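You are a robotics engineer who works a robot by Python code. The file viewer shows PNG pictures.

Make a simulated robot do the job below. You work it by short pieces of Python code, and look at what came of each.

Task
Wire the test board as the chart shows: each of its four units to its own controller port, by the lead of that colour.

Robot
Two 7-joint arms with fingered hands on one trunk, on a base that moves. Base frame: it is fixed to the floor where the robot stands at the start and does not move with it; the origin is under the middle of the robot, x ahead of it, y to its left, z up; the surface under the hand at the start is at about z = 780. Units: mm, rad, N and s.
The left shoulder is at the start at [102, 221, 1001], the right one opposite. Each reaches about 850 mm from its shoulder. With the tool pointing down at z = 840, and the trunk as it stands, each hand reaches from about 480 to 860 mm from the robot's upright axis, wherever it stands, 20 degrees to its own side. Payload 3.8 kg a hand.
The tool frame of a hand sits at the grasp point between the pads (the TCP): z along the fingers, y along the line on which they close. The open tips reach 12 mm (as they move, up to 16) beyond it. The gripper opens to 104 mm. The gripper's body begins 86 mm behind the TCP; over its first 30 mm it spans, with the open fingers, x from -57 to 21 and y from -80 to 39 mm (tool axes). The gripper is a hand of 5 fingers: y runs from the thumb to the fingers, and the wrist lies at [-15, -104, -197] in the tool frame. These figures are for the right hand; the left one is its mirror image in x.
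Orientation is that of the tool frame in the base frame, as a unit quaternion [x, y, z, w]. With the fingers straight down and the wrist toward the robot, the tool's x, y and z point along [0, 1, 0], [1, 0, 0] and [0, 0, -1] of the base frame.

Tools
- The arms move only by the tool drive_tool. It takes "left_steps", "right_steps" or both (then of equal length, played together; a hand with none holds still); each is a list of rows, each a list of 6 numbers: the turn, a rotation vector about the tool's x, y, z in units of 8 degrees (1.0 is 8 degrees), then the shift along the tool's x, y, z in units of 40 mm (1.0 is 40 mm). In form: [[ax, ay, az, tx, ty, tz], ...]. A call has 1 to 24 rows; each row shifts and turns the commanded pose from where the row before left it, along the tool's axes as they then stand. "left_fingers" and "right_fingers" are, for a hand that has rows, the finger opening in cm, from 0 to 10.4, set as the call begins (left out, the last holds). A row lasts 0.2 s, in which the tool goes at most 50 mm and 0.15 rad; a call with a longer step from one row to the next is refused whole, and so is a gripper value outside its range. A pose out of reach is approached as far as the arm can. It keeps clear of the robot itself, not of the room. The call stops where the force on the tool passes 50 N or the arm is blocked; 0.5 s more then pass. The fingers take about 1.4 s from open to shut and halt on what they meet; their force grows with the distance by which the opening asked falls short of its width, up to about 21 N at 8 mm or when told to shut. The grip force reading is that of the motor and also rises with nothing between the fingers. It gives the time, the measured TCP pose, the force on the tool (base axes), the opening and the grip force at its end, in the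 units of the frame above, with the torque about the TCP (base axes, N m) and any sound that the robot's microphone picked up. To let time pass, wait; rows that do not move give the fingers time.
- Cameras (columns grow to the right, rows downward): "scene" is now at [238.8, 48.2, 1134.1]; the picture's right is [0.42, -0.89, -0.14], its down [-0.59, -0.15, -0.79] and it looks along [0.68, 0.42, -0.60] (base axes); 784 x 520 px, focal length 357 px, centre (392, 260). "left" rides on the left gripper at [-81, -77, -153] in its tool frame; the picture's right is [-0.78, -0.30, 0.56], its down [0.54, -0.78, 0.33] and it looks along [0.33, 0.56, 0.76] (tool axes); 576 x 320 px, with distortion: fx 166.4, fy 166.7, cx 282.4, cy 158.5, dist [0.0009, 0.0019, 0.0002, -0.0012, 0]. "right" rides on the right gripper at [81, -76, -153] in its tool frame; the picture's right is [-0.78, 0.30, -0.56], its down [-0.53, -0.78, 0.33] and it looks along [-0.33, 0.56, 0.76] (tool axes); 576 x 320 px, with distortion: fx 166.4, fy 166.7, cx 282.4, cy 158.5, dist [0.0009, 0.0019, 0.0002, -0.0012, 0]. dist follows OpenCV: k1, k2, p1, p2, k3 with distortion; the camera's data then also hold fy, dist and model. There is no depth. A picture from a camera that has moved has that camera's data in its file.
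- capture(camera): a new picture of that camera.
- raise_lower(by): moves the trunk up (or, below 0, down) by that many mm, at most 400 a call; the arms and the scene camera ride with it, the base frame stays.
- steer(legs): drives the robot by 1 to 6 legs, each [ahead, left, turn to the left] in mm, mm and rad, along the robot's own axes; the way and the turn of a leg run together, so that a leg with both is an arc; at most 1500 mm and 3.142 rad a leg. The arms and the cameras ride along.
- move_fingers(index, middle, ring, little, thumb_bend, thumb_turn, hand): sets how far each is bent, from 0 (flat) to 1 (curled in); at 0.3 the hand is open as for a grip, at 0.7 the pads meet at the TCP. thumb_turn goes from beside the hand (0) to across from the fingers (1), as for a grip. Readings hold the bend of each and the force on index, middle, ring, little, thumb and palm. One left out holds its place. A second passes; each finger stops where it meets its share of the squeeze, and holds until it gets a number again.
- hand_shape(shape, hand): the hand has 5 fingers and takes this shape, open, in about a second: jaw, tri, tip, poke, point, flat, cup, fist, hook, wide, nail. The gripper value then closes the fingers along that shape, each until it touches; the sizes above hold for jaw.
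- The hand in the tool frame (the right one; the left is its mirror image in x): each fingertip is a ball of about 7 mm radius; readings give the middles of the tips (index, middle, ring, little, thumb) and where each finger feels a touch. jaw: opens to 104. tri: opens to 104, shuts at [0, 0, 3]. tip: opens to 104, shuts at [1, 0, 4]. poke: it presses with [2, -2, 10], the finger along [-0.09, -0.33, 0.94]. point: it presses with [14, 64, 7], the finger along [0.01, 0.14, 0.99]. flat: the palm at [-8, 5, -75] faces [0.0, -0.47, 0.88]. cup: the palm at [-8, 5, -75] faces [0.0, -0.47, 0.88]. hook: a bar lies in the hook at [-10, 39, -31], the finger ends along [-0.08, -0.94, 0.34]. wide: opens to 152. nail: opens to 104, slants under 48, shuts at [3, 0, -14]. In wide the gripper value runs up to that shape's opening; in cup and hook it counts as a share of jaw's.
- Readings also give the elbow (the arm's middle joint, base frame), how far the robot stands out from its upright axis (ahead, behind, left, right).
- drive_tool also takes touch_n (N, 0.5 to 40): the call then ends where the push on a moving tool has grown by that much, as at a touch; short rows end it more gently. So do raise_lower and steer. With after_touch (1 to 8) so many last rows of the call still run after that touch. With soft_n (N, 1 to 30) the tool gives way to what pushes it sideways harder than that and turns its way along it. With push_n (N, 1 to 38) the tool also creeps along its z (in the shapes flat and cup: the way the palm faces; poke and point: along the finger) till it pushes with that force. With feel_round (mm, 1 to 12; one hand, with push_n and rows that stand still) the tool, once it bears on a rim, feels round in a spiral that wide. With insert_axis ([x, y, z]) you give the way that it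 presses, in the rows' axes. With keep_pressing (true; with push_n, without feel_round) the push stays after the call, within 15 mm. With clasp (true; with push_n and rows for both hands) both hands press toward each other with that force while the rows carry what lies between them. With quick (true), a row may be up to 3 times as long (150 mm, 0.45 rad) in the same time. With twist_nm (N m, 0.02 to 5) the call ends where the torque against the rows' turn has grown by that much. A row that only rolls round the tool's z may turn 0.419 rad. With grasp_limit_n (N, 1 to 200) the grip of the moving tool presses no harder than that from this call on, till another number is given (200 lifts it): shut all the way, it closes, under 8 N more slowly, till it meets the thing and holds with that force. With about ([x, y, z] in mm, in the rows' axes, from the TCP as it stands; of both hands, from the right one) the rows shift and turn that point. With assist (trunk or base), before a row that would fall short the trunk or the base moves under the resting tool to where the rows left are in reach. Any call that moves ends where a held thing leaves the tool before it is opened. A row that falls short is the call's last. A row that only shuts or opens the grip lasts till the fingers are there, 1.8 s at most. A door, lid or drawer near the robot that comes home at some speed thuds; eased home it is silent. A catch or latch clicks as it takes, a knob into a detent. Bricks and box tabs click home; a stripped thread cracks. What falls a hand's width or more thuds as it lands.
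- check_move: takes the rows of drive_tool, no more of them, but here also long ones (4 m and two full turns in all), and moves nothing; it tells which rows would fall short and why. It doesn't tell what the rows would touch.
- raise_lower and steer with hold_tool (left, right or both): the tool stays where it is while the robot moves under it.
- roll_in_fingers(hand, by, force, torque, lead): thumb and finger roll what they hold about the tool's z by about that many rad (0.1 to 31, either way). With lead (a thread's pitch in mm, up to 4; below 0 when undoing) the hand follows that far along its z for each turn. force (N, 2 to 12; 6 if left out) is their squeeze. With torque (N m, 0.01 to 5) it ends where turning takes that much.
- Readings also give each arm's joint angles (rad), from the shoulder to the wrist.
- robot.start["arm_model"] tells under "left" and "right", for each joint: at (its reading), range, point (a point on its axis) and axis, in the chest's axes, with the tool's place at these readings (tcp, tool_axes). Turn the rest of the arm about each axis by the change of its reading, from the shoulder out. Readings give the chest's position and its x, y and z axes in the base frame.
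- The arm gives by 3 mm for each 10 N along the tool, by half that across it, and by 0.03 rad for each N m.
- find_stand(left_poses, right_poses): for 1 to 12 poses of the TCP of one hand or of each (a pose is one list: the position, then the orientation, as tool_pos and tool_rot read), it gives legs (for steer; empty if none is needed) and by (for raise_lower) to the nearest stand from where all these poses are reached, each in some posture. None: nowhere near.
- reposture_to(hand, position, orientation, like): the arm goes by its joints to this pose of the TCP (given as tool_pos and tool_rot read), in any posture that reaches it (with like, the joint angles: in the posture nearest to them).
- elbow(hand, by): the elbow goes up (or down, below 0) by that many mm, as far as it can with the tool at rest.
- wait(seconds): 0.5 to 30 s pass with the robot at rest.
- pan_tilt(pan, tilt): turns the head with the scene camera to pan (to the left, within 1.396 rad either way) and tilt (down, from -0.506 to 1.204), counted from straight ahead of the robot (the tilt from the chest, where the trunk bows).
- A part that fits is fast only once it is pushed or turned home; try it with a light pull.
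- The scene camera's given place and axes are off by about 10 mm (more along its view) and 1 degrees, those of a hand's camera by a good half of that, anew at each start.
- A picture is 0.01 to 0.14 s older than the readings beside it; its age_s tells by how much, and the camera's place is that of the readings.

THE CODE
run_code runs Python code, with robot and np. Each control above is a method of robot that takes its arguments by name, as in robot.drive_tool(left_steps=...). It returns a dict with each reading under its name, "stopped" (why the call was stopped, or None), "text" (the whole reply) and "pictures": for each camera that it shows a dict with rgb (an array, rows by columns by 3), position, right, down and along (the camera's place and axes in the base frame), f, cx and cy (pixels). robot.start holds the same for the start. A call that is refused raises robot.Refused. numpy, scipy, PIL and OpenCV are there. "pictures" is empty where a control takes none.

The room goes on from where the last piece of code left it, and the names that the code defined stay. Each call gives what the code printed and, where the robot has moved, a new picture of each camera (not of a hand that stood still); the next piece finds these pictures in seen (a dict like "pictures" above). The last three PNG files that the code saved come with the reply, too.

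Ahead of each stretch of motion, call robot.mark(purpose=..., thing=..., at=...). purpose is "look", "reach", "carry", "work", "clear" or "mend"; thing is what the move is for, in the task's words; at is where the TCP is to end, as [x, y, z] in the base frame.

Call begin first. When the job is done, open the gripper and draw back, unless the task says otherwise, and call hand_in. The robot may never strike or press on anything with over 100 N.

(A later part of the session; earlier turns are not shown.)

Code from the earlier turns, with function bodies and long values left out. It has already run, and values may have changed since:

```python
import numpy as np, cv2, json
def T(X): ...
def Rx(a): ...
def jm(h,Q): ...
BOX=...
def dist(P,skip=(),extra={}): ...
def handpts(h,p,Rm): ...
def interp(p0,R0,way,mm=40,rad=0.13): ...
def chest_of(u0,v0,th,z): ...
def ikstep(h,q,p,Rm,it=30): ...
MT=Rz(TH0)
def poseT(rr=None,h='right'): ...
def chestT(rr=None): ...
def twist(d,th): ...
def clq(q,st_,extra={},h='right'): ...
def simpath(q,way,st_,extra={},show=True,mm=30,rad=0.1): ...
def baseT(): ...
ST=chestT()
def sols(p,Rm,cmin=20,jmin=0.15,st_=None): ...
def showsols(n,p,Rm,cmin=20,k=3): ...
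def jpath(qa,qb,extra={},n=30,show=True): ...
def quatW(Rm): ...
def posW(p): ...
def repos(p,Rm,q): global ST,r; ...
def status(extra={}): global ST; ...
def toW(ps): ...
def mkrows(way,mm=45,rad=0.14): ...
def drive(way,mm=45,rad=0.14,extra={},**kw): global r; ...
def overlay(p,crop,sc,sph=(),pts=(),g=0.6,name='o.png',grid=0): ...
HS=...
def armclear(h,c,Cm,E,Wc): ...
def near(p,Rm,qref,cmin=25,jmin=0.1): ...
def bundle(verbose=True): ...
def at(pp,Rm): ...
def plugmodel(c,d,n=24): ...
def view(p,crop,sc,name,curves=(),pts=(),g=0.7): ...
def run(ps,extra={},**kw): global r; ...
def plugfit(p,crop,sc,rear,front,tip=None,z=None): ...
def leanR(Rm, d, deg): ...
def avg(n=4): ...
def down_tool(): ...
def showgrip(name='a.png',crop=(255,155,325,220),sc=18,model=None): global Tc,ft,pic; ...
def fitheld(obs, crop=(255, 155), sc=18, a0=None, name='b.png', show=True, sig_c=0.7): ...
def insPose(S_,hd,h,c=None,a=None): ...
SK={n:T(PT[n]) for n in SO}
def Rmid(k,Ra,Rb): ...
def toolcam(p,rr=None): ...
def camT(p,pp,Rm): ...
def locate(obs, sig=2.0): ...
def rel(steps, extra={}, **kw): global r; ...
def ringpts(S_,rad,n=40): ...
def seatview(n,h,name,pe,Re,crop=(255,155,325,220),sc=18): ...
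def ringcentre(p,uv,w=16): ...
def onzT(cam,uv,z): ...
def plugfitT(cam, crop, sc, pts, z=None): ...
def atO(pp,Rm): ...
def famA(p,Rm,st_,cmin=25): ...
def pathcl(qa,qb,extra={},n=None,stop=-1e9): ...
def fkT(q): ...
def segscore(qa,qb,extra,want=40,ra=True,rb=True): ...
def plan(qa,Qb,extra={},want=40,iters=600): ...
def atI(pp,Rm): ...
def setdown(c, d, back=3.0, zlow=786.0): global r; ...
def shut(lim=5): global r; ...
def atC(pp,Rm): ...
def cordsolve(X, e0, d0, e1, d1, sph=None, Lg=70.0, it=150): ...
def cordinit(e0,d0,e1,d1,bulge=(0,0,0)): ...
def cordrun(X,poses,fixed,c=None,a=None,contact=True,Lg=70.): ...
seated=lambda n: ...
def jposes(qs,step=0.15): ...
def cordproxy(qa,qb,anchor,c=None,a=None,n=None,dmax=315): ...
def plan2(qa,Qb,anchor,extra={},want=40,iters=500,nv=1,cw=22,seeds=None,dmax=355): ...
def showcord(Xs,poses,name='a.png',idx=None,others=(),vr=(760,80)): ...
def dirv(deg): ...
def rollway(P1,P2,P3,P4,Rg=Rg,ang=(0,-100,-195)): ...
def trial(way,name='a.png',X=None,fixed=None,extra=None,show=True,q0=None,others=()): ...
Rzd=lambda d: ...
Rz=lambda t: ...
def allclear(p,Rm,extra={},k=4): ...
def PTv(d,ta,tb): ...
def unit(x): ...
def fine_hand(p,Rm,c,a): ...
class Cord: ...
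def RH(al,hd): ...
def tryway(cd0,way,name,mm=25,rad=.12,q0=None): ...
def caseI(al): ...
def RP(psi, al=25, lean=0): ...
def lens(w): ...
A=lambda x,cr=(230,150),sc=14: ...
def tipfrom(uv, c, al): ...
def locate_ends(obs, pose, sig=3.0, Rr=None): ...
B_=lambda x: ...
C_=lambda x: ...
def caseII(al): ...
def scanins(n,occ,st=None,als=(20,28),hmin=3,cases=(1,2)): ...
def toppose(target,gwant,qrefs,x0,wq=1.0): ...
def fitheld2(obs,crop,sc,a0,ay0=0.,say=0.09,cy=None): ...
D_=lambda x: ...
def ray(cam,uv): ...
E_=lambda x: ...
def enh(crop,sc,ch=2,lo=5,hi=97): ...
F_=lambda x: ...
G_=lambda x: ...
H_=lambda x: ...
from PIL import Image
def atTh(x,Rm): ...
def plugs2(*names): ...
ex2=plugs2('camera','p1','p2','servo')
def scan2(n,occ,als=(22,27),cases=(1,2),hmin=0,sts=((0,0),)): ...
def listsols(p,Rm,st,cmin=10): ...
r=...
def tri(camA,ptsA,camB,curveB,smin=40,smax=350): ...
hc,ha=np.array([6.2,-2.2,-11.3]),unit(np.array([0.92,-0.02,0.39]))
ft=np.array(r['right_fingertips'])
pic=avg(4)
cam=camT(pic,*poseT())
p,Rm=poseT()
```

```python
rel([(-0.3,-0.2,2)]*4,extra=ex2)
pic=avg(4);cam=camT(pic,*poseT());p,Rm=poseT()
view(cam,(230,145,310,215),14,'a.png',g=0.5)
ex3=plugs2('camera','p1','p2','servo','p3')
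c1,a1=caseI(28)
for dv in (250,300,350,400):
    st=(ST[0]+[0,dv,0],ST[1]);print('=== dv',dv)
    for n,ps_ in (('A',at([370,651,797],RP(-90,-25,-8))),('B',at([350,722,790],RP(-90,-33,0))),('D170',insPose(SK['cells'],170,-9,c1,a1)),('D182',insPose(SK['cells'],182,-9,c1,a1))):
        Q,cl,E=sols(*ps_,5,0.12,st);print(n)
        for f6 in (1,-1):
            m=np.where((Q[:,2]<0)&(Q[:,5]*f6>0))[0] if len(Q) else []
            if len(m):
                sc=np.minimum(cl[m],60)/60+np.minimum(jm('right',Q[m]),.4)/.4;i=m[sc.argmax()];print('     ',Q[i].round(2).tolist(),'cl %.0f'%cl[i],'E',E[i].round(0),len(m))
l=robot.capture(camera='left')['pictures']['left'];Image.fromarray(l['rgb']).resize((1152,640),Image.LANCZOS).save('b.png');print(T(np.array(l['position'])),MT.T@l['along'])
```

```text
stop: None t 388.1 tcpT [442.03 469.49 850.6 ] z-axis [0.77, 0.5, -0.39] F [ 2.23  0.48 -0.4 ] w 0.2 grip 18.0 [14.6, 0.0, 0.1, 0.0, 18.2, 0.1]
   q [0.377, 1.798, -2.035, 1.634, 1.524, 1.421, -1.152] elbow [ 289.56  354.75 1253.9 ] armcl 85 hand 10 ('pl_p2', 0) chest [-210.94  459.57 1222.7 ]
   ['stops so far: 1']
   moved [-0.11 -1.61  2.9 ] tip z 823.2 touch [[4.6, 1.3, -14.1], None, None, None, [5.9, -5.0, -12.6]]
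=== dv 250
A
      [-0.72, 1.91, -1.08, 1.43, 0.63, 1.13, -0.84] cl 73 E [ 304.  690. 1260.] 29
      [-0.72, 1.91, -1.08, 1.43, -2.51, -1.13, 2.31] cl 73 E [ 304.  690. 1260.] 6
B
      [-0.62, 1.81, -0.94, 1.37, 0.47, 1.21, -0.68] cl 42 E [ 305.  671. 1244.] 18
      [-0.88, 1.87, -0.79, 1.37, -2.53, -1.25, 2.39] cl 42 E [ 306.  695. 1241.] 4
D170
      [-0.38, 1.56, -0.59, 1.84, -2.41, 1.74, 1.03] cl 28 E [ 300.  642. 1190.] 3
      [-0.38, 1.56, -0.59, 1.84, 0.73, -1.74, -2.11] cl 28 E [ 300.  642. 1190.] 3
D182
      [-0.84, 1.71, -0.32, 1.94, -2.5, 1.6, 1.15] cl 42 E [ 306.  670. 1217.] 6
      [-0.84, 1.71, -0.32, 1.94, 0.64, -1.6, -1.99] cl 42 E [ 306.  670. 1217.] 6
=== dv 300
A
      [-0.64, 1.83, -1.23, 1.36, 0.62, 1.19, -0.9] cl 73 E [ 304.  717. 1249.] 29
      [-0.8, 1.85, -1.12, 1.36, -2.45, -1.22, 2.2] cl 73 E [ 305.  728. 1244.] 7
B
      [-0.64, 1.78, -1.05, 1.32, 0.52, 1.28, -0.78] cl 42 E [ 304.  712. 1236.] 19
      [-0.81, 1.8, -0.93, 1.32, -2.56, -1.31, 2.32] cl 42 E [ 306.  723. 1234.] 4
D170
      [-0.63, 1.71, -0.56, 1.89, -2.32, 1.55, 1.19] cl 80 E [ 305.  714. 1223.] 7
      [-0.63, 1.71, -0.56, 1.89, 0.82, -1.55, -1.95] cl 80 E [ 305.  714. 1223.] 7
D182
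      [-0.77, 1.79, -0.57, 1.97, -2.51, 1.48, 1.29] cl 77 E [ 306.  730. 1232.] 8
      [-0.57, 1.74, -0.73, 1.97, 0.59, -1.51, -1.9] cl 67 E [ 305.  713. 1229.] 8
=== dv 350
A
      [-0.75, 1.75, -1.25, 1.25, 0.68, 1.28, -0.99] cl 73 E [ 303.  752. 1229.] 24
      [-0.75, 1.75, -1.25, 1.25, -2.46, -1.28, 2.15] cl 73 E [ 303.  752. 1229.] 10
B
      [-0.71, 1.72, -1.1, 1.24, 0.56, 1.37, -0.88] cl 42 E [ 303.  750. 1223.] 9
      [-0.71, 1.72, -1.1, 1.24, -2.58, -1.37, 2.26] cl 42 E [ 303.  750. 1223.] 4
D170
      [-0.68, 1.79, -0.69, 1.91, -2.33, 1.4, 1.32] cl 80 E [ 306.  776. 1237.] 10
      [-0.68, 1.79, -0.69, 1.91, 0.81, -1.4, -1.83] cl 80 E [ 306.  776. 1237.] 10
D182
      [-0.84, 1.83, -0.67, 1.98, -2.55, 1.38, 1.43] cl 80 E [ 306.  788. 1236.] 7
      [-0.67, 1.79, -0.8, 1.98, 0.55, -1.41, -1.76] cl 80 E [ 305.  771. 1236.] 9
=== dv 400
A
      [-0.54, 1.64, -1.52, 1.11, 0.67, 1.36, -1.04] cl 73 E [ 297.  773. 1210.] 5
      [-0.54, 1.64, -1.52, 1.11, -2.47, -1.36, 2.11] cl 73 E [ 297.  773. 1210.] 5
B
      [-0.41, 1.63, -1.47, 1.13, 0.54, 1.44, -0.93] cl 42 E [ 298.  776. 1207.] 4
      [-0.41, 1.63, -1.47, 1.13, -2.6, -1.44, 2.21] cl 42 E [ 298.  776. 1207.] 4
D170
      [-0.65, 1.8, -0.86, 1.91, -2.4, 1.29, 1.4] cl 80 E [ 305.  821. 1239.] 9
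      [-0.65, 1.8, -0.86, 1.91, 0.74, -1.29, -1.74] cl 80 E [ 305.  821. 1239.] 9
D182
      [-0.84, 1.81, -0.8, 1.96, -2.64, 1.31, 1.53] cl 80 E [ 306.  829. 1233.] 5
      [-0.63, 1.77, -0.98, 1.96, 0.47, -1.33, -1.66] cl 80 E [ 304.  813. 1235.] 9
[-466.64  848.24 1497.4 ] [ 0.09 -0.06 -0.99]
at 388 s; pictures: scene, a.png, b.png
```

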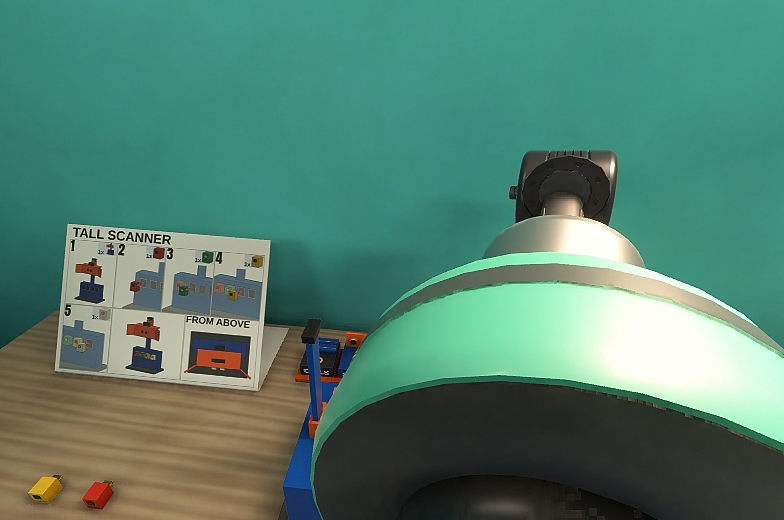

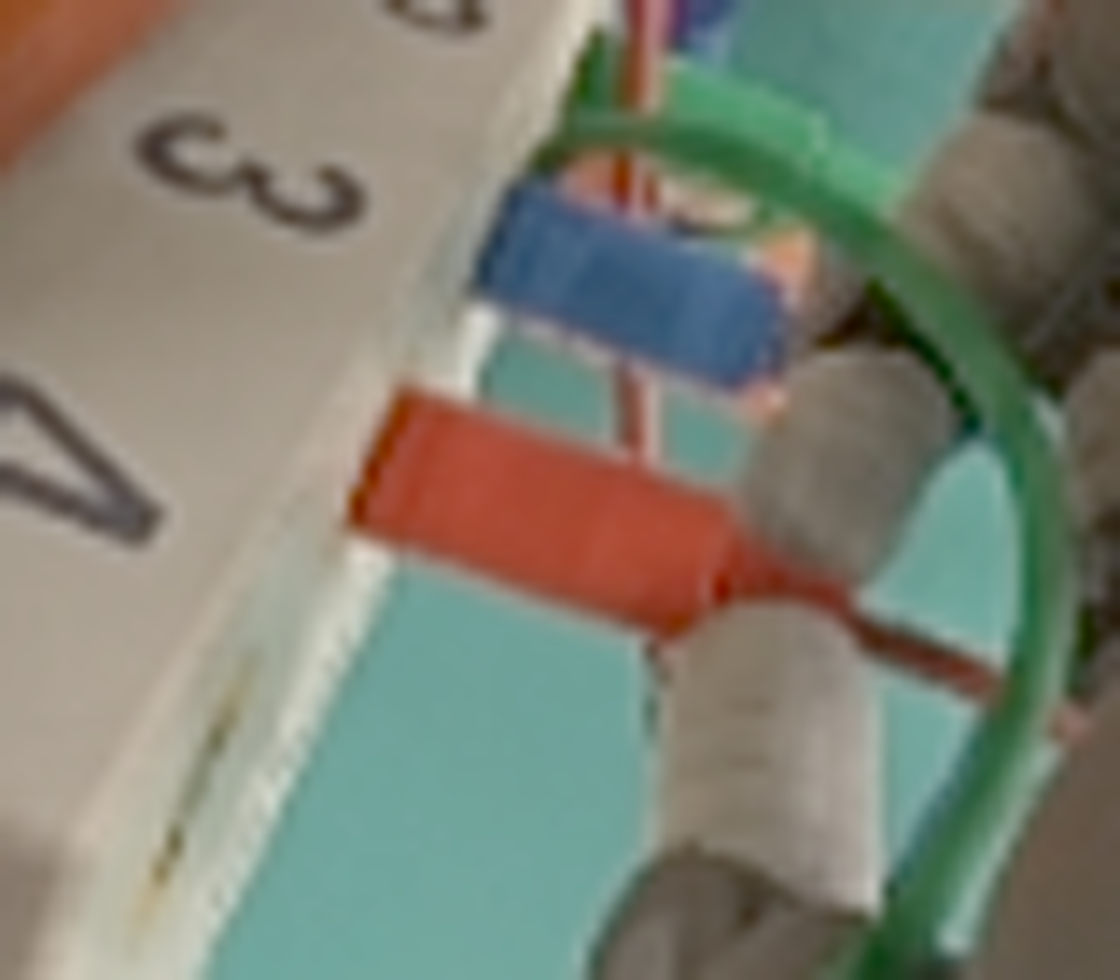

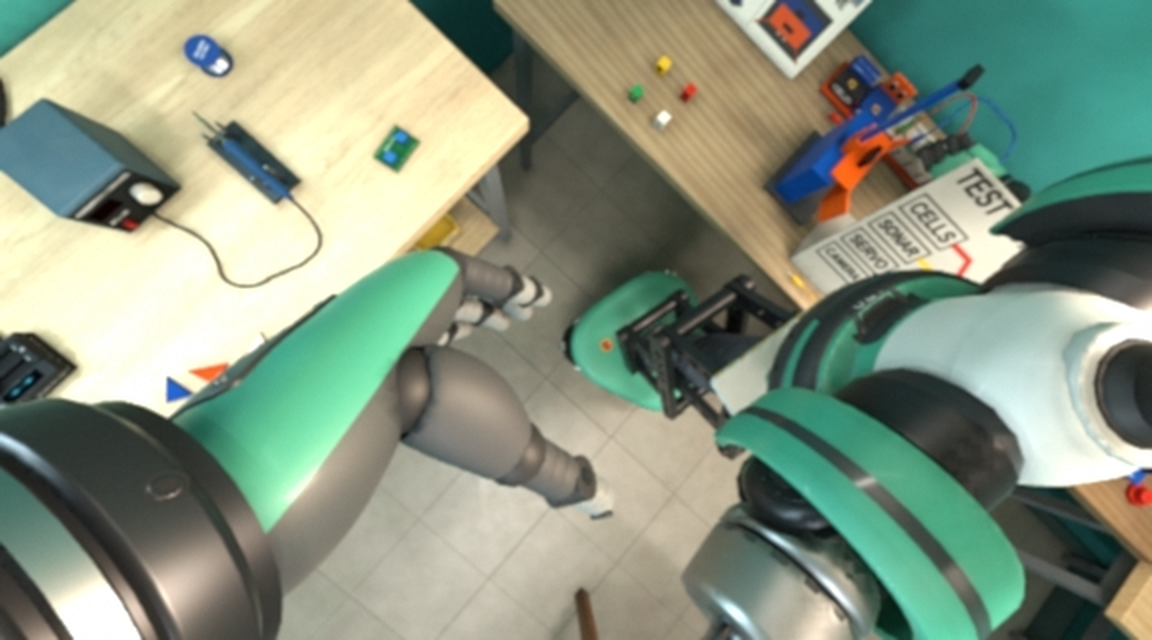

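```python
lT=dict(l);lT['position']=T(np.array(l['position']))
for k in('right','down','along'): lT[k]=MT.T@np.array(l[k])
for uv,z in [((528,122),780),((470,182),780),((400,252),780),((250,350),780),((415,5),780),((505,238),0),((497,235),0),((525,165),0),((497,8),782),((790,305),782),((797,283),788),((668,272),150),((567,345),150),((583,592),400)]:
    print(uv,z,onzT(lT,np.array(uv)/2,z).round(0))
print(r['text'][r['text'].find('robot x'):])
```

```text
(528, 122) 780 [-155. 1150.  780.]
(470, 182) 780 [-338. 1144.  780.]
(400, 252) 780 [-544. 1141.  780.]
(250, 350) 780 [-880. 1204.  780.]
(415, 5) 780 [-150. 1479.  780.]
(505, 238) 0 [-268. 1187.    0.]
(497, 235) 0 [-283. 1221.    0.]
(525, 165) 0 [  33. 1352.    0.]
(497, 8) 782 [ -27. 1364.  782.]
(790, 305) 782 [-19. 439. 782.]
(797, 283) 788 [ 27. 464. 788.]
(668, 272) 150 [ 90. 575. 150.]
(567, 345) 150 [-426.  676.  150.]
(583, 592) 400 [-982.  111.  400.]
robot x, y, heading: [131.3, 406.9, 1.531]
stands out: [359.0, 365.0, 562.0, 656.0]
chest position: [128.8, 398.1, 1222.7]
chest axes: [[0.0428, 0.9966, -0.0703], [-0.9991, 0.043, 0.0011], [0.0041, 0.0702, 0.9975]]
head pan, tilt: [-1.25, 0.501]
stops so far: 1
at 388 s; pictures: none, as the robot has not moved
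```

```python
p,Rm=poseT();q=np.array(r['right_joint angles'])
way=[(p+[-1,-1,14],Rm),(p+[-5,-5,34],Rm),(p+[-18,-14,60],RP(-143,-62)),(np.array([395,452,945.]),RP(-122,-45)),at([368,465,965],RP(-92,-25,0))]
q2=simpath(q,way,ST,ex3)
st=(ST[0]+[0,300,0],ST[1]);c0,Cm=ST
qq=q2
for dv in (100,200,300):
    qq,e=ikstep('right',qq,Cm.T@(way[-1][0]-c0-[0,dv,0]),Cm.T@way[-1][1]);print(dv,qq.round(2),e,clq(qq,(c0+[0,dv,0],Cm),ex3))
q3=simpath(qq,[at([368,600,940],RP(-90,-25,-8)),at([370,651,830],RP(-90,-25,-8)),at([370,651,797],RP(-90,-25,-8))],st,ex3)
print(MT,np.arctan2(MT[1,1],MT[0,1]))
robot.mark(purpose='clear',thing='red lead plug in port 3',at=posW(way[-1][0]))
run([(p,Rm)]*2+interp(p,Rm,way[:3],12,0.08),extra=ex3,right_fingers=2.2,grasp_limit_n=200)
pic=avg(4);cam=camT(pic,*poseT());view(cam,(0,0,576,320),2,'a.png',g=0.7);view(cam,(190,80,340,250),6,'b.png',g=0.6)
```

```text
-> [441.03 468.49 864.6 ] q [0.37, 1.85, -2.02, 1.68, 1.5, 1.41, -1.15] elbow [ 286.75  351.45 1268.5 ] arm 87 (end 87) hand 13 ('rl_p2', 0) err 0.0
   -> [437.03 464.49 884.6 ] q [0.36, 1.92, -2.01, 1.74, 1.47, 1.41, -1.14] elbow [ 281.14  347.66 1288.13] arm 88 (end 88) hand 29 ('rl_p2', 0) err 0.0
   -> [424.03 455.49 910.6 ] q [0.3, 2.05, -1.96, 1.8, 1.33, 1.36, -1.04] elbow [ 269.07  348.47 1325.35] arm 92 (end 98) hand 43 ('rl_p3', 0) err 0.0
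   -> [395. 452. 945.] q [0.08, 2.2, -1.74, 1.72, 0.87, 1.37, -0.7] elbow [ 257.93  381.75 1368.56] arm 110 (end 137) hand 65 ('rl_p3', 3) err 0.0
   -> [367.49 473.45 952.38] q [-0.22, 2.3, -1.34, 1.65, 0.41, 1.38, -0.47] elbow [ 256.35  445.69 1384.41] arm 82 (end 82) hand 73 ('rib2', 1) err 0.0
100 [-0.15  2.21 -1.62  1.54  0.38  1.48 -0.68] 0.007006618390262287 (np.float64(82.4923585028128), (72.75985165110443, 'rib2', 1), array([ 265.72,  519.26, 1367.16]))
200 [-0.08  2.05 -1.93  1.33  0.42  1.61 -0.89] 0.0002219666862756974 (np.float64(82.49140774335439), (72.76458307125179, 'rib2', 1), array([ 279.46,  588.65, 1329.29]))
300 [ 0.05  1.71 -2.54  0.95  0.73  1.87 -1.15] 0.012103040365641854 (np.float64(82.5044891789259), (72.76173469704767, 'rib2', 1), array([ 291.28,  655.46, 1244.64]))
   -> [368.96 608.42 927.39] q [-0.07, 2.14, -1.82, 1.53, 0.41, 1.36, -0.9] elbow [ 269.71  696.61 1353.73] arm 87 (end 105) hand 32 ('wingB', 0) err 0.0
   -> [370.96 659.42 817.39] q [-0.06, 1.91, -1.64, 1.44, 0.4, 1.15, -0.79] elbow [ 292.53  687.23 1288.33] arm 102 (end 102) hand -1 ('scanbody', 1) err 0.0
   -> [370.96 659.42 784.39] q [-0.06, 1.81, -1.63, 1.36, 0.4, 1.13, -0.78] elbow [ 296.99  682.27 1259.54] arm 73 (end 73) hand -1 ('board', 3) err 0.0
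[[ 0.98 -0.19  0.  ]
 [ 0.19  0.98  0.  ]
 [ 0.    0.    1.  ]] 1.7625814860066018
stop: None t 390.9 tcpT [422.85 455.69 913.5 ] z-axis [0.7, 0.53, -0.48] F [-0.49 -0.41 -0.3 ] w 22.5 grip 0.0 [0.0, 0.0, 0.1, 0.1, 0.1, 0.0]
   q [0.283, 2.059, -1.95, 1.806, 1.325, 1.351, -1.042] elbow [ 266.08  348.2  1327.7 ] armcl 97 hand 60 ('rl_p3', 0) chest [-211.82  459.23 1224.4 ]
   ['stops so far: 1']
   pinch [411.9  446.47 918.61] err [-1.18  0.2   2.9 ] rot 0.009
at 391 s; pictures: scene, right, a.png, b.png
```

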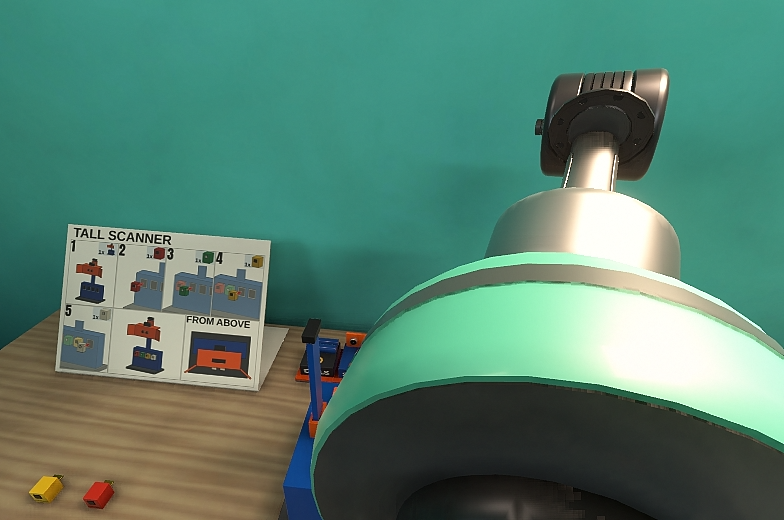

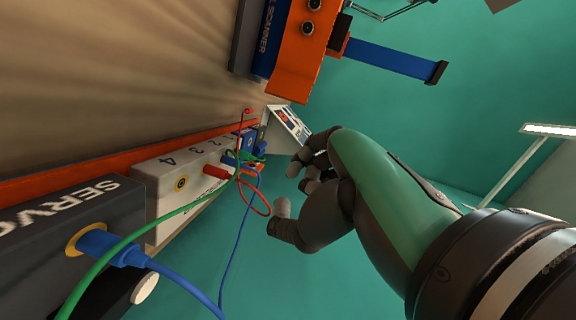

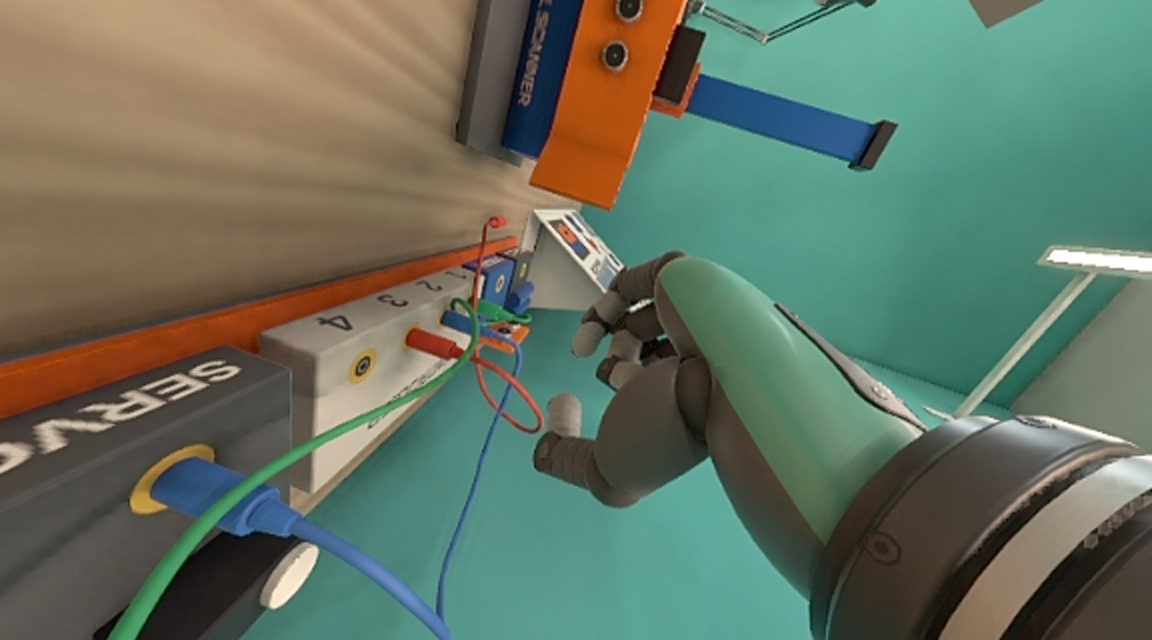

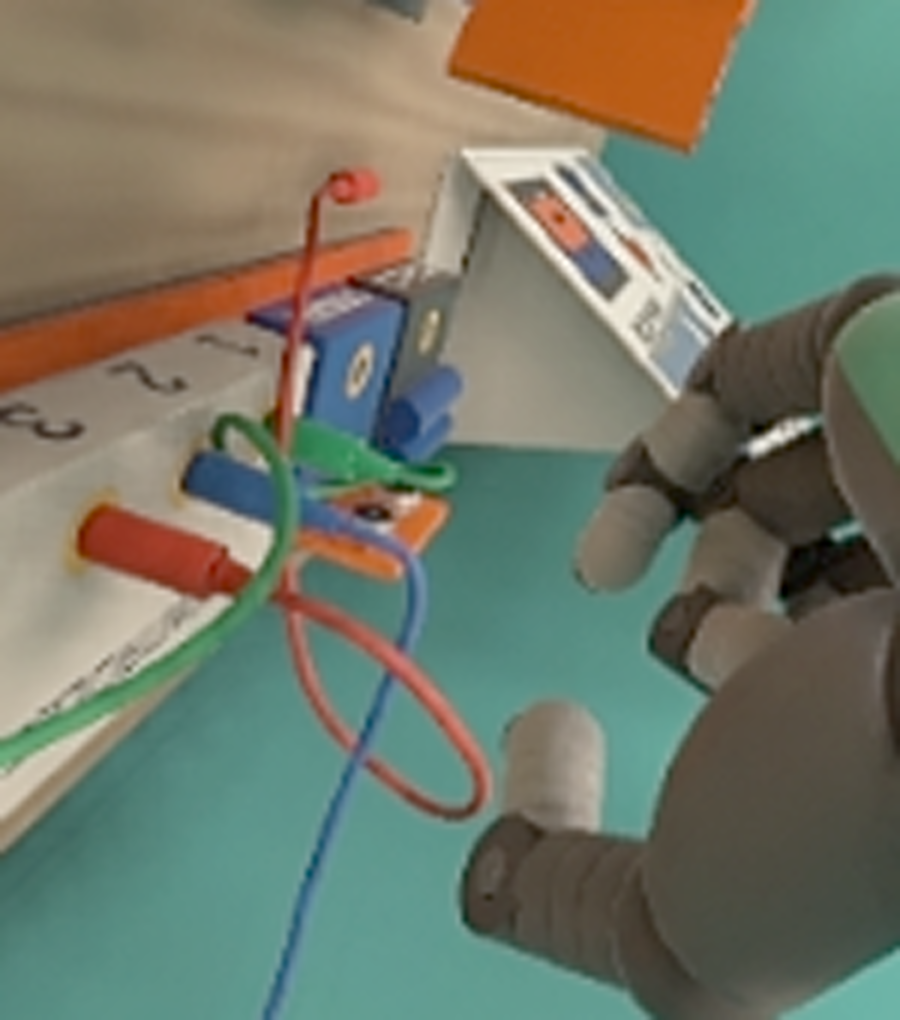

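```python
p,Rm=poseT();q=np.array(r['right_joint angles'])
way=[(np.array([398,465,948.]),RP(-120,-44)),at([378,530,968],RP(-98,-30,0)),at([372,600,968],RP(-90,-25,0))]
q2=simpath(q,way,ST,ex3)
c0,Cm=ST;qq=q2
for dv in (50,100,150,200,250,300):
    qq,e=ikstep('right',qq,Cm.T@(way[-1][0]-c0-[0,dv,0]),Cm.T@way[-1][1]);print(dv,qq.round(2),round(e,2),clq(qq,(c0+[0,dv,0],Cm),ex3))
st=(c0+[0,300,0],Cm)
q3=simpath(qq,[at([372,651,900],RP(-90,-25,-8)),at([372,651,797],RP(-90,-25,-8)),at([352,722,797],RP(-90,-30,-8)),at([352,722,790],RP(-90,-33,0))],st,ex3)
c1,a1=caseI(30);hc0,ha0=hc,ha;hc,ha=c1,a1
WP=[((352,724,850),-90,-33),((362,715,930),-72,-20),((400,690,1000),-45,5),((455,665,1020),-22,35),((470,670,980),-10,58),((445,684,920),-10,60)]
wayC=[atC(x,RP(ps_,al_,0)) for x,ps_,al_ in WP]+[insPose(SK['cells'],172,24),insPose(SK['cells'],172,-9)]
print('carry');q4=simpath(q3,wayC,st,ex3)
```

```text
-> [398. 465. 948.] q [0.05, 2.21, -1.68, 1.71, 0.85, 1.36, -0.65] elbow [ 257.92  386.85 1371.38] arm 109 (end 127) hand 66 ('rl_p3', 3) err 0.0
   -> [378.53 539.51 956.16] q [-0.19, 2.29, -1.23, 1.65, 0.51, 1.32, -0.36] elbow [ 256.35  443.09 1385.07] arm 82 (end 82) hand 60 ('wingB', 0) err 0.0
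   -> [371.2  608.42 955.38] q [-0.35, 2.32, -0.93, 1.58, 0.41, 1.3, -0.18] elbow [ 257.42  479.63 1380.  ] arm 76 (end 76) hand 59 ('wingB', 0) err 0.0
50 [-0.28  2.31 -1.08  1.61  0.4   1.33 -0.29] 0.0 (np.float64(76.27091184039375), (64.49467071209749, 'wingB', 0), array([ 255.99,  514.18, 1384.65]))
100 [-0.23  2.3  -1.23  1.62  0.38  1.36 -0.39] 0.0 (np.float64(76.27303737980981), (64.49466802631476, 'wingB', 0), array([ 255.99,  550.81, 1385.57]))
150 [-0.19  2.28 -1.37  1.61  0.36  1.4  -0.5 ] 0.0 (np.float64(76.27533672380287), (64.49466877092831, 'wingB', 0), array([ 257.92,  588.33, 1382.53]))
200 [-0.16  2.24 -1.51  1.56  0.35  1.45 -0.6 ] 0.0 (np.float64(76.27776360917176), (64.49467363415829, 'wingB', 0), array([ 261.8 ,  625.78, 1375.29]))
250 [-0.13  2.18 -1.65  1.49  0.35  1.5  -0.71] 0.0 (np.float64(76.28029296781278), (64.49468496111557, 'wingB', 0), array([ 267.3 ,  662.44, 1363.46]))
300 [-0.1   2.11 -1.8   1.39  0.36  1.57 -0.81] 0.0 (np.float64(76.2829479440054), (64.49471718210182, 'wingB', 0), array([ 273.85,  697.93, 1346.29]))
   -> [372.96 659.42 887.39] q [-0.09, 2.1, -1.65, 1.55, 0.4, 1.24, -0.79] elbow [ 276.42  700.54 1341.79] arm 84 (end 101) hand 5 ('scanbody', 1) err 0.0
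   -> [372.96 659.42 784.39] q [-0.08, 1.8, -1.61, 1.34, 0.4, 1.14, -0.78] elbow [ 296.69  682.52 1258.19] arm 72 (end 72) hand -3 ('board', 3) err 0.0
   -> [352.86 731.49 785.16] q [-0.03, 1.85, -1.5, 1.49, 0.37, 1.03, -0.74] elbow [ 295.11  686.09 1273.38] arm 71 (end 72) hand 2 ('plate', 3) err 0.0
   -> [351.2  732.1  778.67] q [-0.04, 1.73, -1.49, 1.3, 0.34, 1.25, -0.68] elbow [ 298.43  681.99 1238.19] arm 42 (end 42) hand -1 ('table', 3) err 0.0
carry
   -> [350.5  730.24 840.64] q [-0.04, 1.93, -1.52, 1.47, 0.36, 1.29, -0.69] elbow [ 291.07  689.5  1294.74] arm 62 (end 97) hand 15 ('plate', 3) err 0.0
   -> [359.35 718.32 919.47] q [-0.16, 2.2, -1.33, 1.58, 0.04, 1.32, -0.56] elbow [ 268.19  727.46 1364.63] arm 72 (end 72) hand 31 ('scanbody', 2) err 0.0
   -> [399.54 688.34 988.78] q [-0.38, 2.54, -1.16, 1.76, -0.3, 1.14, -0.5] elbow [ 221.06  807.31 1419.01] arm 72 (end 101) hand 60 ('scanbody', 1) err 0.0
   -> [ 460.32  661.23 1010.71] q [-0.13, 2.53, -1.1, 2.03, -1.33, 0.97, 0.25] elbow [ 209.08  758.21 1439.36] arm 110 (end 137) hand 73 ('wall', 17) err 0.0
   -> [479.06 666.88 973.92] q [-0.51, 2.43, -0.94, 2.13, -1.96, 0.97, 1.13] elbow [ 244.63  822.15 1384.51] arm 125 (end 125) hand 70 ('chart2', 4) err 0.0
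   -> [454.27 680.84 914.26] q [-0.68, 2.24, -0.72, 2.08, -2.02, 1.16, 1.28] elbow [ 276.74  816.11 1328.68] arm 126 (end 126) hand 47 ('scanbody', 12) err 0.0
   -> [437.94 681.75 864.35] q [-0.85, 2.07, -0.54, 2.01, -2.13, 1.27, 1.34] elbow [ 295.7   798.32 1278.57] arm 119 (end 119) hand 30 ('scanbody', 12) err 0.0
   -> [437.94 681.75 831.35] q [-1.0, 1.94, -0.36, 1.91, -2.19, 1.35, 1.31] elbow [ 303.69  775.97 1243.43] arm 86 (end 86) hand 10 ('board', 9) err 0.0
at 391 s; pictures: none, as the robot has not moved
```

```python
hc,ha=hc0,ha0
robot.mark(purpose='reach',thing='red lead left plug',at=posW(at([370,651,797],RP(-90,-25,-8))[0]))
run(interp(p,Rm,way,40,0.14),extra=ex3)
def legT(du,dv):
    x=r['robot x, y, heading'];h=x[2];D=MT@np.array([du,dv,0.]);return [float(D[0]*np.cos(h)+D[1]*np.sin(h)),float(-D[0]*np.sin(h)+D[1]*np.cos(h)),0.]
print([k for k in r if 'robot' in k]);print(legT(0,300))
pic=avg(4);cam=camT(pic,*poseT());view(cam,(0,0,576,320),2,'a.png',g=0.7);cam_1=cam
```

```text
stop: None t 393.5 tcpT [372.72 609.88 954.3 ] z-axis [-0.0, 0.43, -0.9] F [-0.08  0.63 -0.3 ] w 22.2 grip 0.1 [0.0, 0.1, 0.1, 0.0, 0.1, 0.1]
   q [-0.339, 2.302, -0.929, 1.571, 0.4, 1.3, -0.178] elbow [ 258.44  476.21 1376.7 ] armcl 75 hand 63 ('wingB', 0) chest [-211.81  458.72 1224.5 ]
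   ['stops so far: 1']
   pinch [373.58 601.37 966.86] err [ 1.52  1.45 -1.08] rot 0.008
['robot x, y, heading']
[291.99139028252966, 68.85512327253085, 0.0]
at 394 s; pictures: scene, right, a.png
```

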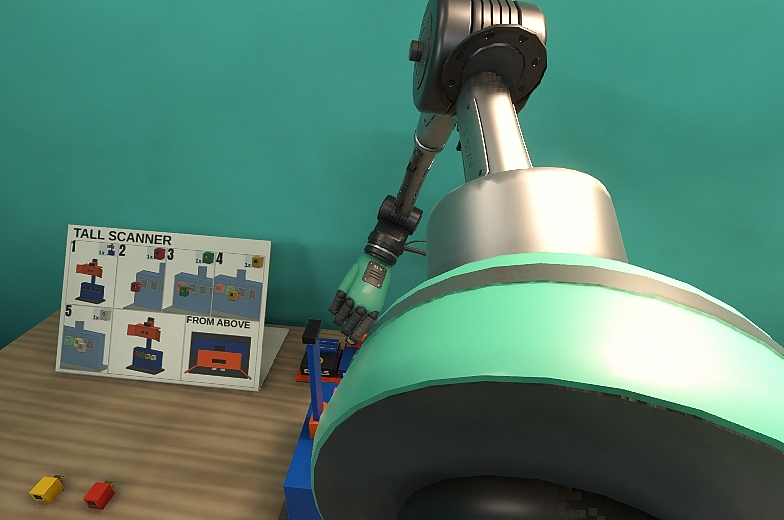

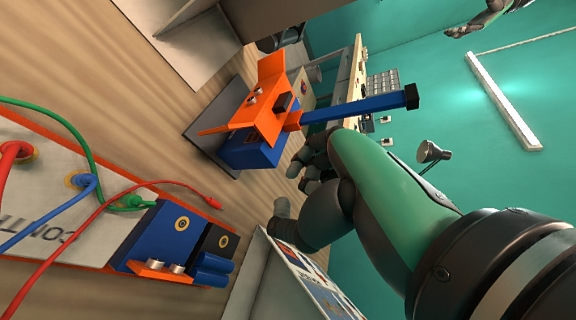

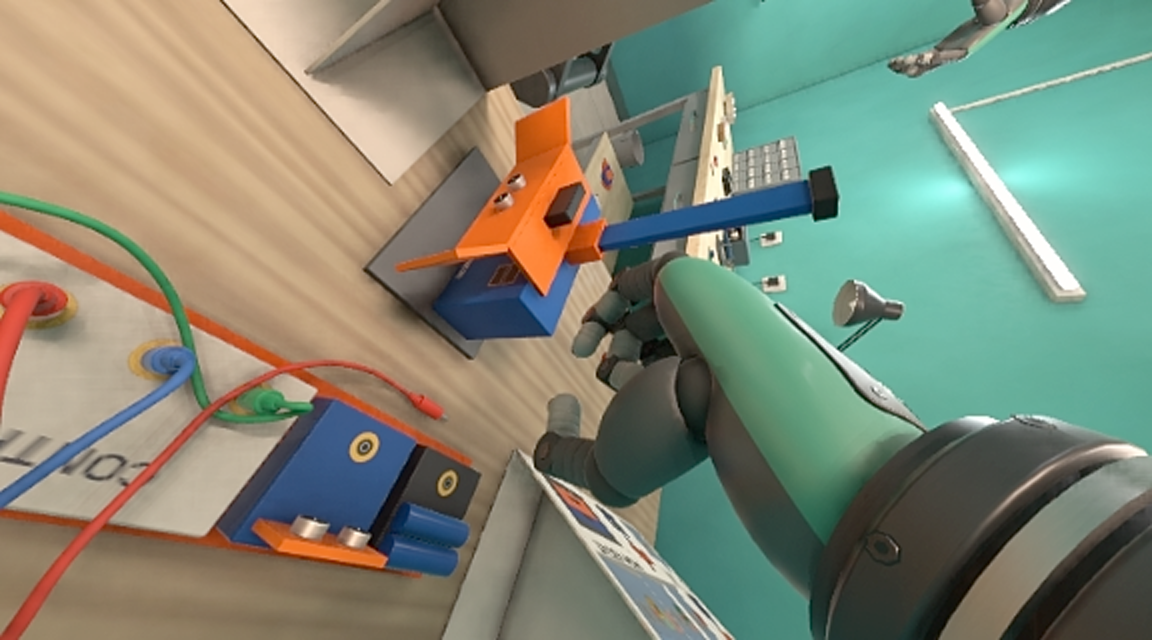

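```python
view(cam,(160,160,260,260),10,'a.png',g=0.7)
view(cam,(170,110,300,200),8,'b.png',g=0.7)
pT,RT=locate({'sonar':A((365,447),(0,0),2),'cells':A((448,483),(0,0),2)},sig=3)
camM=camT(pic,pT,RT)
for n,uv,z in [('base near',(363,270),788),('base far',(471,358),788),('body far foot',(466,339),790),('body near foot',(435,305),790),('body far top',(548,337),901),('body near top',(520,300),901),('wing low',(397,268),835),('plate end',(472,462),791),('plate',(330,387),791),('chart2',(516,450),783)]:
    print(n,onzT(camM,np.array(uv)/2,z).round(0))
```

```text
shift [-0.19 -1.14 -2.53 -0.95  0.29  0.14] res [ 0.06  0.07 -0.14 -0.1 ]
base near [322. 542. 788.]
base far [319. 670. 788.]
body far foot [308. 652. 790.]
body near foot [304. 605. 790.]
body far top [318. 641. 901.]
body near top [316. 599. 901.]
wing low [327. 545. 835.]
plate end [402. 728. 791.]
plate [404. 575. 791.]
chart2 [367. 794. 783.]
at 394 s; pictures: a.png, b.png
```

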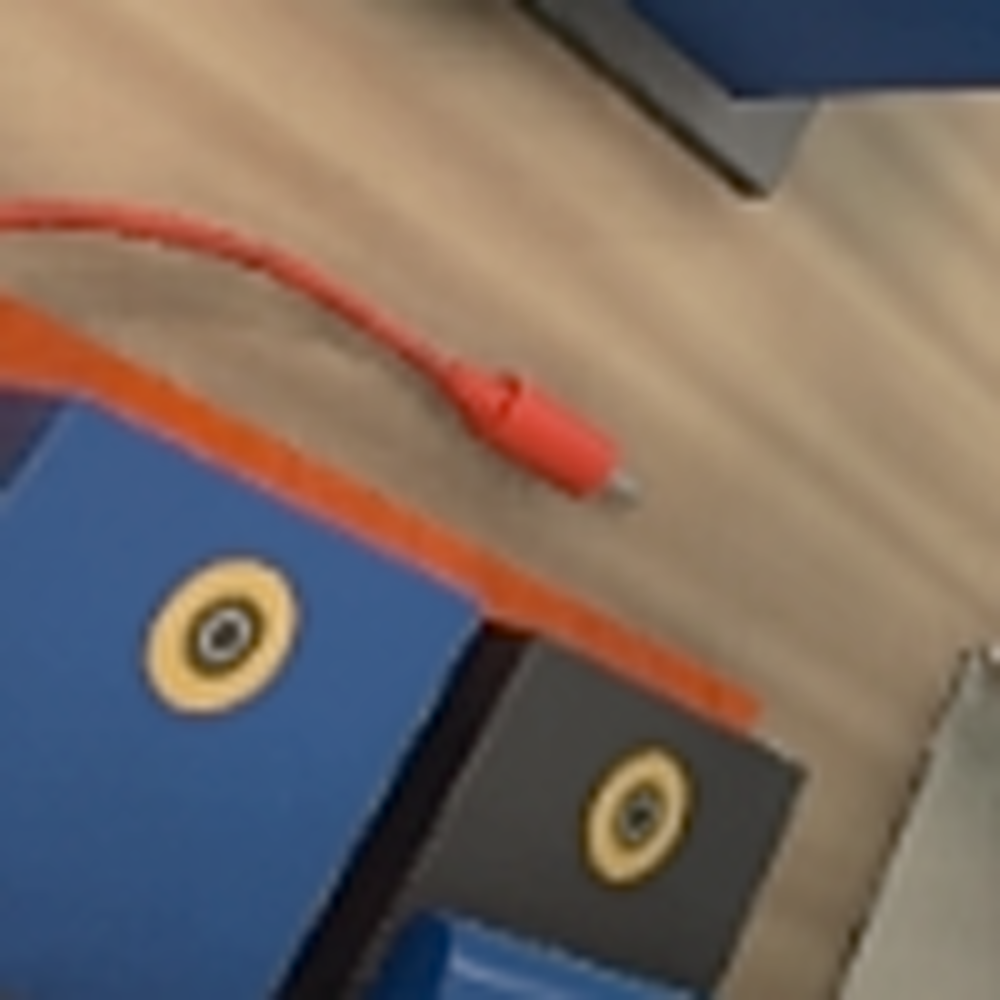

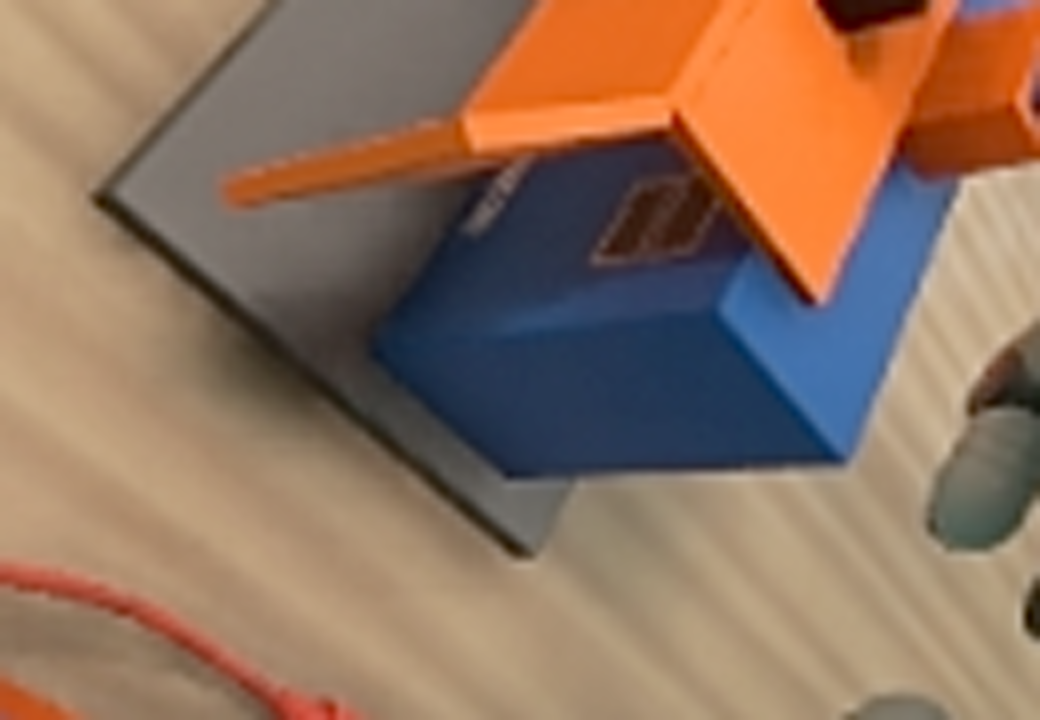

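```python
cL,dL=plugfitT(camM,(160,160),10,{25.5:(636,496),12.5:(598,470),-12.5:(497,408),-22.5:(455,378)})
r=robot.steer(legs=[legT(0,300)],hold_tool='right');status(ex3)
print(r['robot x, y, heading'])
pic=avg(4);cam=camT(pic,*poseT());view(cam,(160,160,260,260),10,'a.png',plugmodel(cL,dL),pts=[SK['sonar'],SK['cells']],g=0.7)
```

```text
plug [380.23 655.98 788.  ] dir [0.003, 1.0, 0.0] res [ 0.79  0.41 -0.22 -0.06 -0.15 -0.28 -0.29 -0.05]
stop: None t 399.9 tcpT [371.8  602.52 954.1 ] z-axis [-0.0, 0.43, -0.9] F [-0.99  1.21 -0.9 ] w 22.2 grip 0.1 [0.0, 0.0, 0.0, 0.0, 0.1, 0.0]
   q [-0.101, 2.1, -1.803, 1.382, 0.368, 1.578, -0.82] elbow [ 275.41  692.64 1341.8 ] armcl 75 hand 62 ('wingB', 0) chest [-211.45  754.37 1225.1 ]
   ['stops so far: 1']
[78.3, 700.7, 1.522]
at 400 s; pictures: scene, right, left, a.png
```

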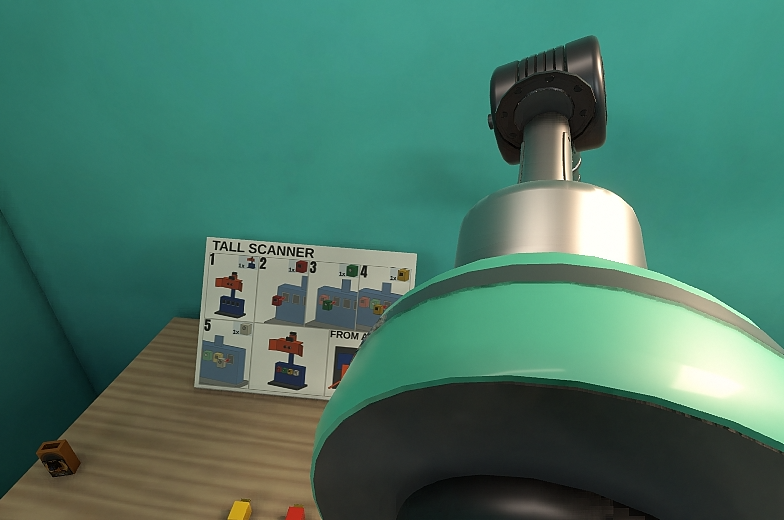

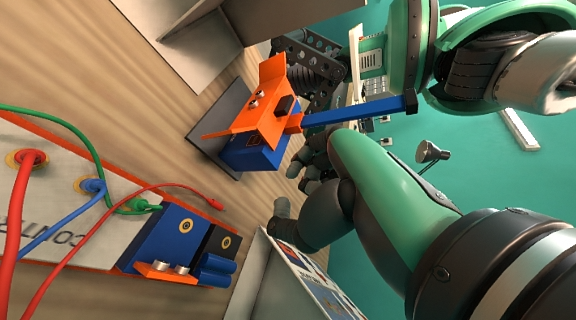

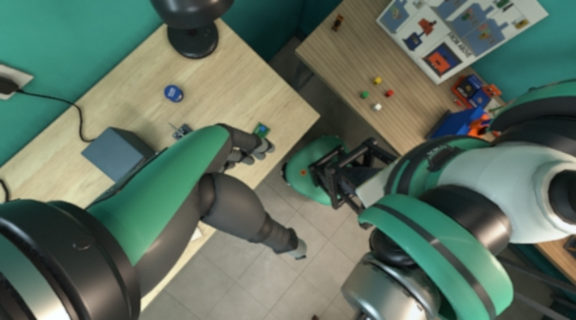

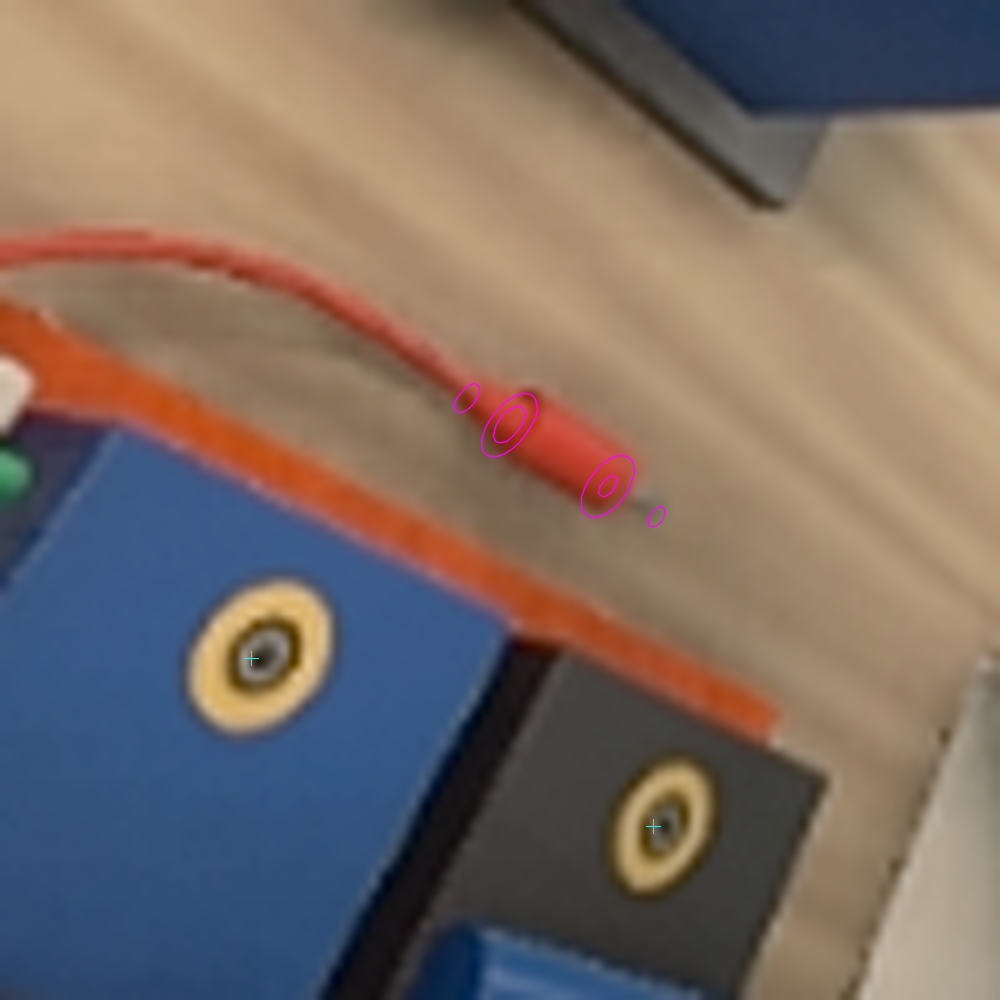

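```python
p,Rm=poseT();q=np.array(r['right_joint angles'])
BOX['scanbody']=(140,308,604,653,780,875);BOX['board']=(412,492,237,720,780,821)
HS0=HS if not isinstance(HS,np.ndarray) else HS.copy()
def clearC(p,Rm,e,k=6,dy=9):
    P,rad=handpts('right',p,Rm);P=P.copy();P[[0,1]]-=dy*Rm[:,1];P[3]+=dy*Rm[:,1];P[4]+=dy/2*Rm[:,1]
    D=dist(P,extra=e);return sorted([(round(float((d-rad).min()),1),n,int((d-rad).argmin())) for n,d in D.items()])[:k]
for ps_ in (-65,-55,-45):
    for ln in (-4,-8):
        print(ps_,ln,clearC(*at([380,656,798],RP(ps_,-22,ln)),ex3,5,11))
print(clearC(*at([345,728,798],RP(-65,-25,-4)),ex3,5,11));print(allclear(*at([345,728,790],RP(-70,-33,0)),ex3,5))
way=[at([378,635,930],RP(-72,-23,-3)),at([380,654,865],RP(-52,-22,-6))]
q2=simpath(q,way,ST,ex3);simpath(q2,[at([380,656,798],RP(-52,-22,-6)),at([345,728,798],RP(-65,-25,-4))],ST,ex3)
```

```text
-65 -4 [(-0.6, 'board', 3), (-0.0, 'plate', 3), (7.7, 'table', 0), (24.5, 'fcells', 4), (26.4, 'fsonar', 17)]
-65 -8 [(-0.4, 'board', 3), (1.8, 'plate', 3), (6.2, 'table', 0), (25.4, 'scanbase', 1), (26.1, 'scanbody', 12)]
-55 -4 [(0.1, 'plate', 3), (1.5, 'board', 3), (7.7, 'table', 0), (24.5, 'fcells', 5), (28.4, 'scanbody', 8)]
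-55 -8 [(1.7, 'board', 3), (1.9, 'plate', 3), (6.2, 'table', 0), (25.1, 'scanbody', 12), (28.5, 'fcells', 4)]
-45 -4 [(0.8, 'plate', 3), (4.3, 'board', 3), (7.7, 'table', 0), (24.2, 'scanbody', 8), (24.6, 'fcells', 5)]
-45 -8 [(2.6, 'plate', 3), (4.5, 'board', 3), (6.2, 'table', 0), (21.4, 'scanbody', 8), (28.8, 'fcells', 5)]
[(7.5, 'table', 0), (17.3, 'fsonar', 17), (20.5, 'board', 4), (27.5, 'scanbase', 1), (27.9, 'plate', 3)]
[(-16.5, 'fsonar', 17), (-1.0, 'table', 3), (4.7, 'board', 4), (17.0, 'plate', 3), (21.3, 'scanbase', 1)]
   -> [375.42 642.55 917.07] q [-0.18, 2.12, -1.53, 1.46, 0.15, 1.37, -0.84] elbow [ 277.26  709.49 1345.89] arm 67 (end 67) hand 41 ('scanor', 1) err 0.0
   -> [375.68 660.46 851.94] q [-0.25, 2.02, -1.31, 1.46, -0.1, 1.16, -0.9] elbow [ 289.75  712.98 1315.62] arm 67 (end 73) hand 26 ('scanor', 1) err 0.0
   -> [375.68 662.46 784.94] q [-0.29, 1.81, -1.2, 1.31, -0.19, 1.12, -0.83] elbow [ 300.69  696.3  1258.74] arm 73 (end 73) hand -6 ('board', 3) err 0.0
   -> [341.51 735.67 785.35] q [-0.26, 1.84, -1.13, 1.44, -0.09, 1.09, -0.61] elbow [ 299.9   700.24 1268.32] arm 34 (end 34) hand 2 ('plate', 3) err 0.0
at 400 s; pictures: none, as the robot has not moved
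```

```python
RPs=RP(-47,-22,-8)
way=[at([378,635,930],RP(-70,-23,-4)),at([380,654,868],RPs)]
robot.mark(purpose='reach',thing='red lead left plug',at=posW(at([380,656,798],RPs)[0]))
run(interp(p,Rm,way,30,0.12),extra=ex3,right_fingers=0.2,grasp_limit_n=5)
pic=avg(4);cam=camT(pic,*poseT());view(cam,(0,0,576,320),2,'a.png',g=0.7)
view(cam,(200,170,320,290),9,'b.png',plugmodel(cL,dL),pts=[SK['sonar'],SK['cells']],g=0.7);print(r['right_fingertips'])
```

```text
stop: None t 402.0 tcpT [374.21 661.64 853.7 ] z-axis [-0.16, 0.36, -0.92] F [0.39 0.43 0.1 ] w 0.1 grip 4.9 [0.1, 0.1, 0.0, 0.0, 0.0, 0.1]
   q [-0.232, 2.054, -1.325, 1.51, -0.136, 1.108, -0.956] elbow [ 287.82  714.07 1324.7 ] armcl 81 hand 31 ('scanbody', 1) chest [-211.36  754.86 1225.  ]
   ['stops so far: 1']
   pinch [378.8  655.29 866.72] err [-1.25  1.27 -1.27] rot 0.004
[[4.4, 2.3, -13.8], [-7.9, -3.7, -50.9], [-24.8, -6.9, -58.6], [-36.2, -7.6, -64.9], [2.8, -7.8, -15.2]]
at 402 s; pictures: scene, right, a.png, b.png
```

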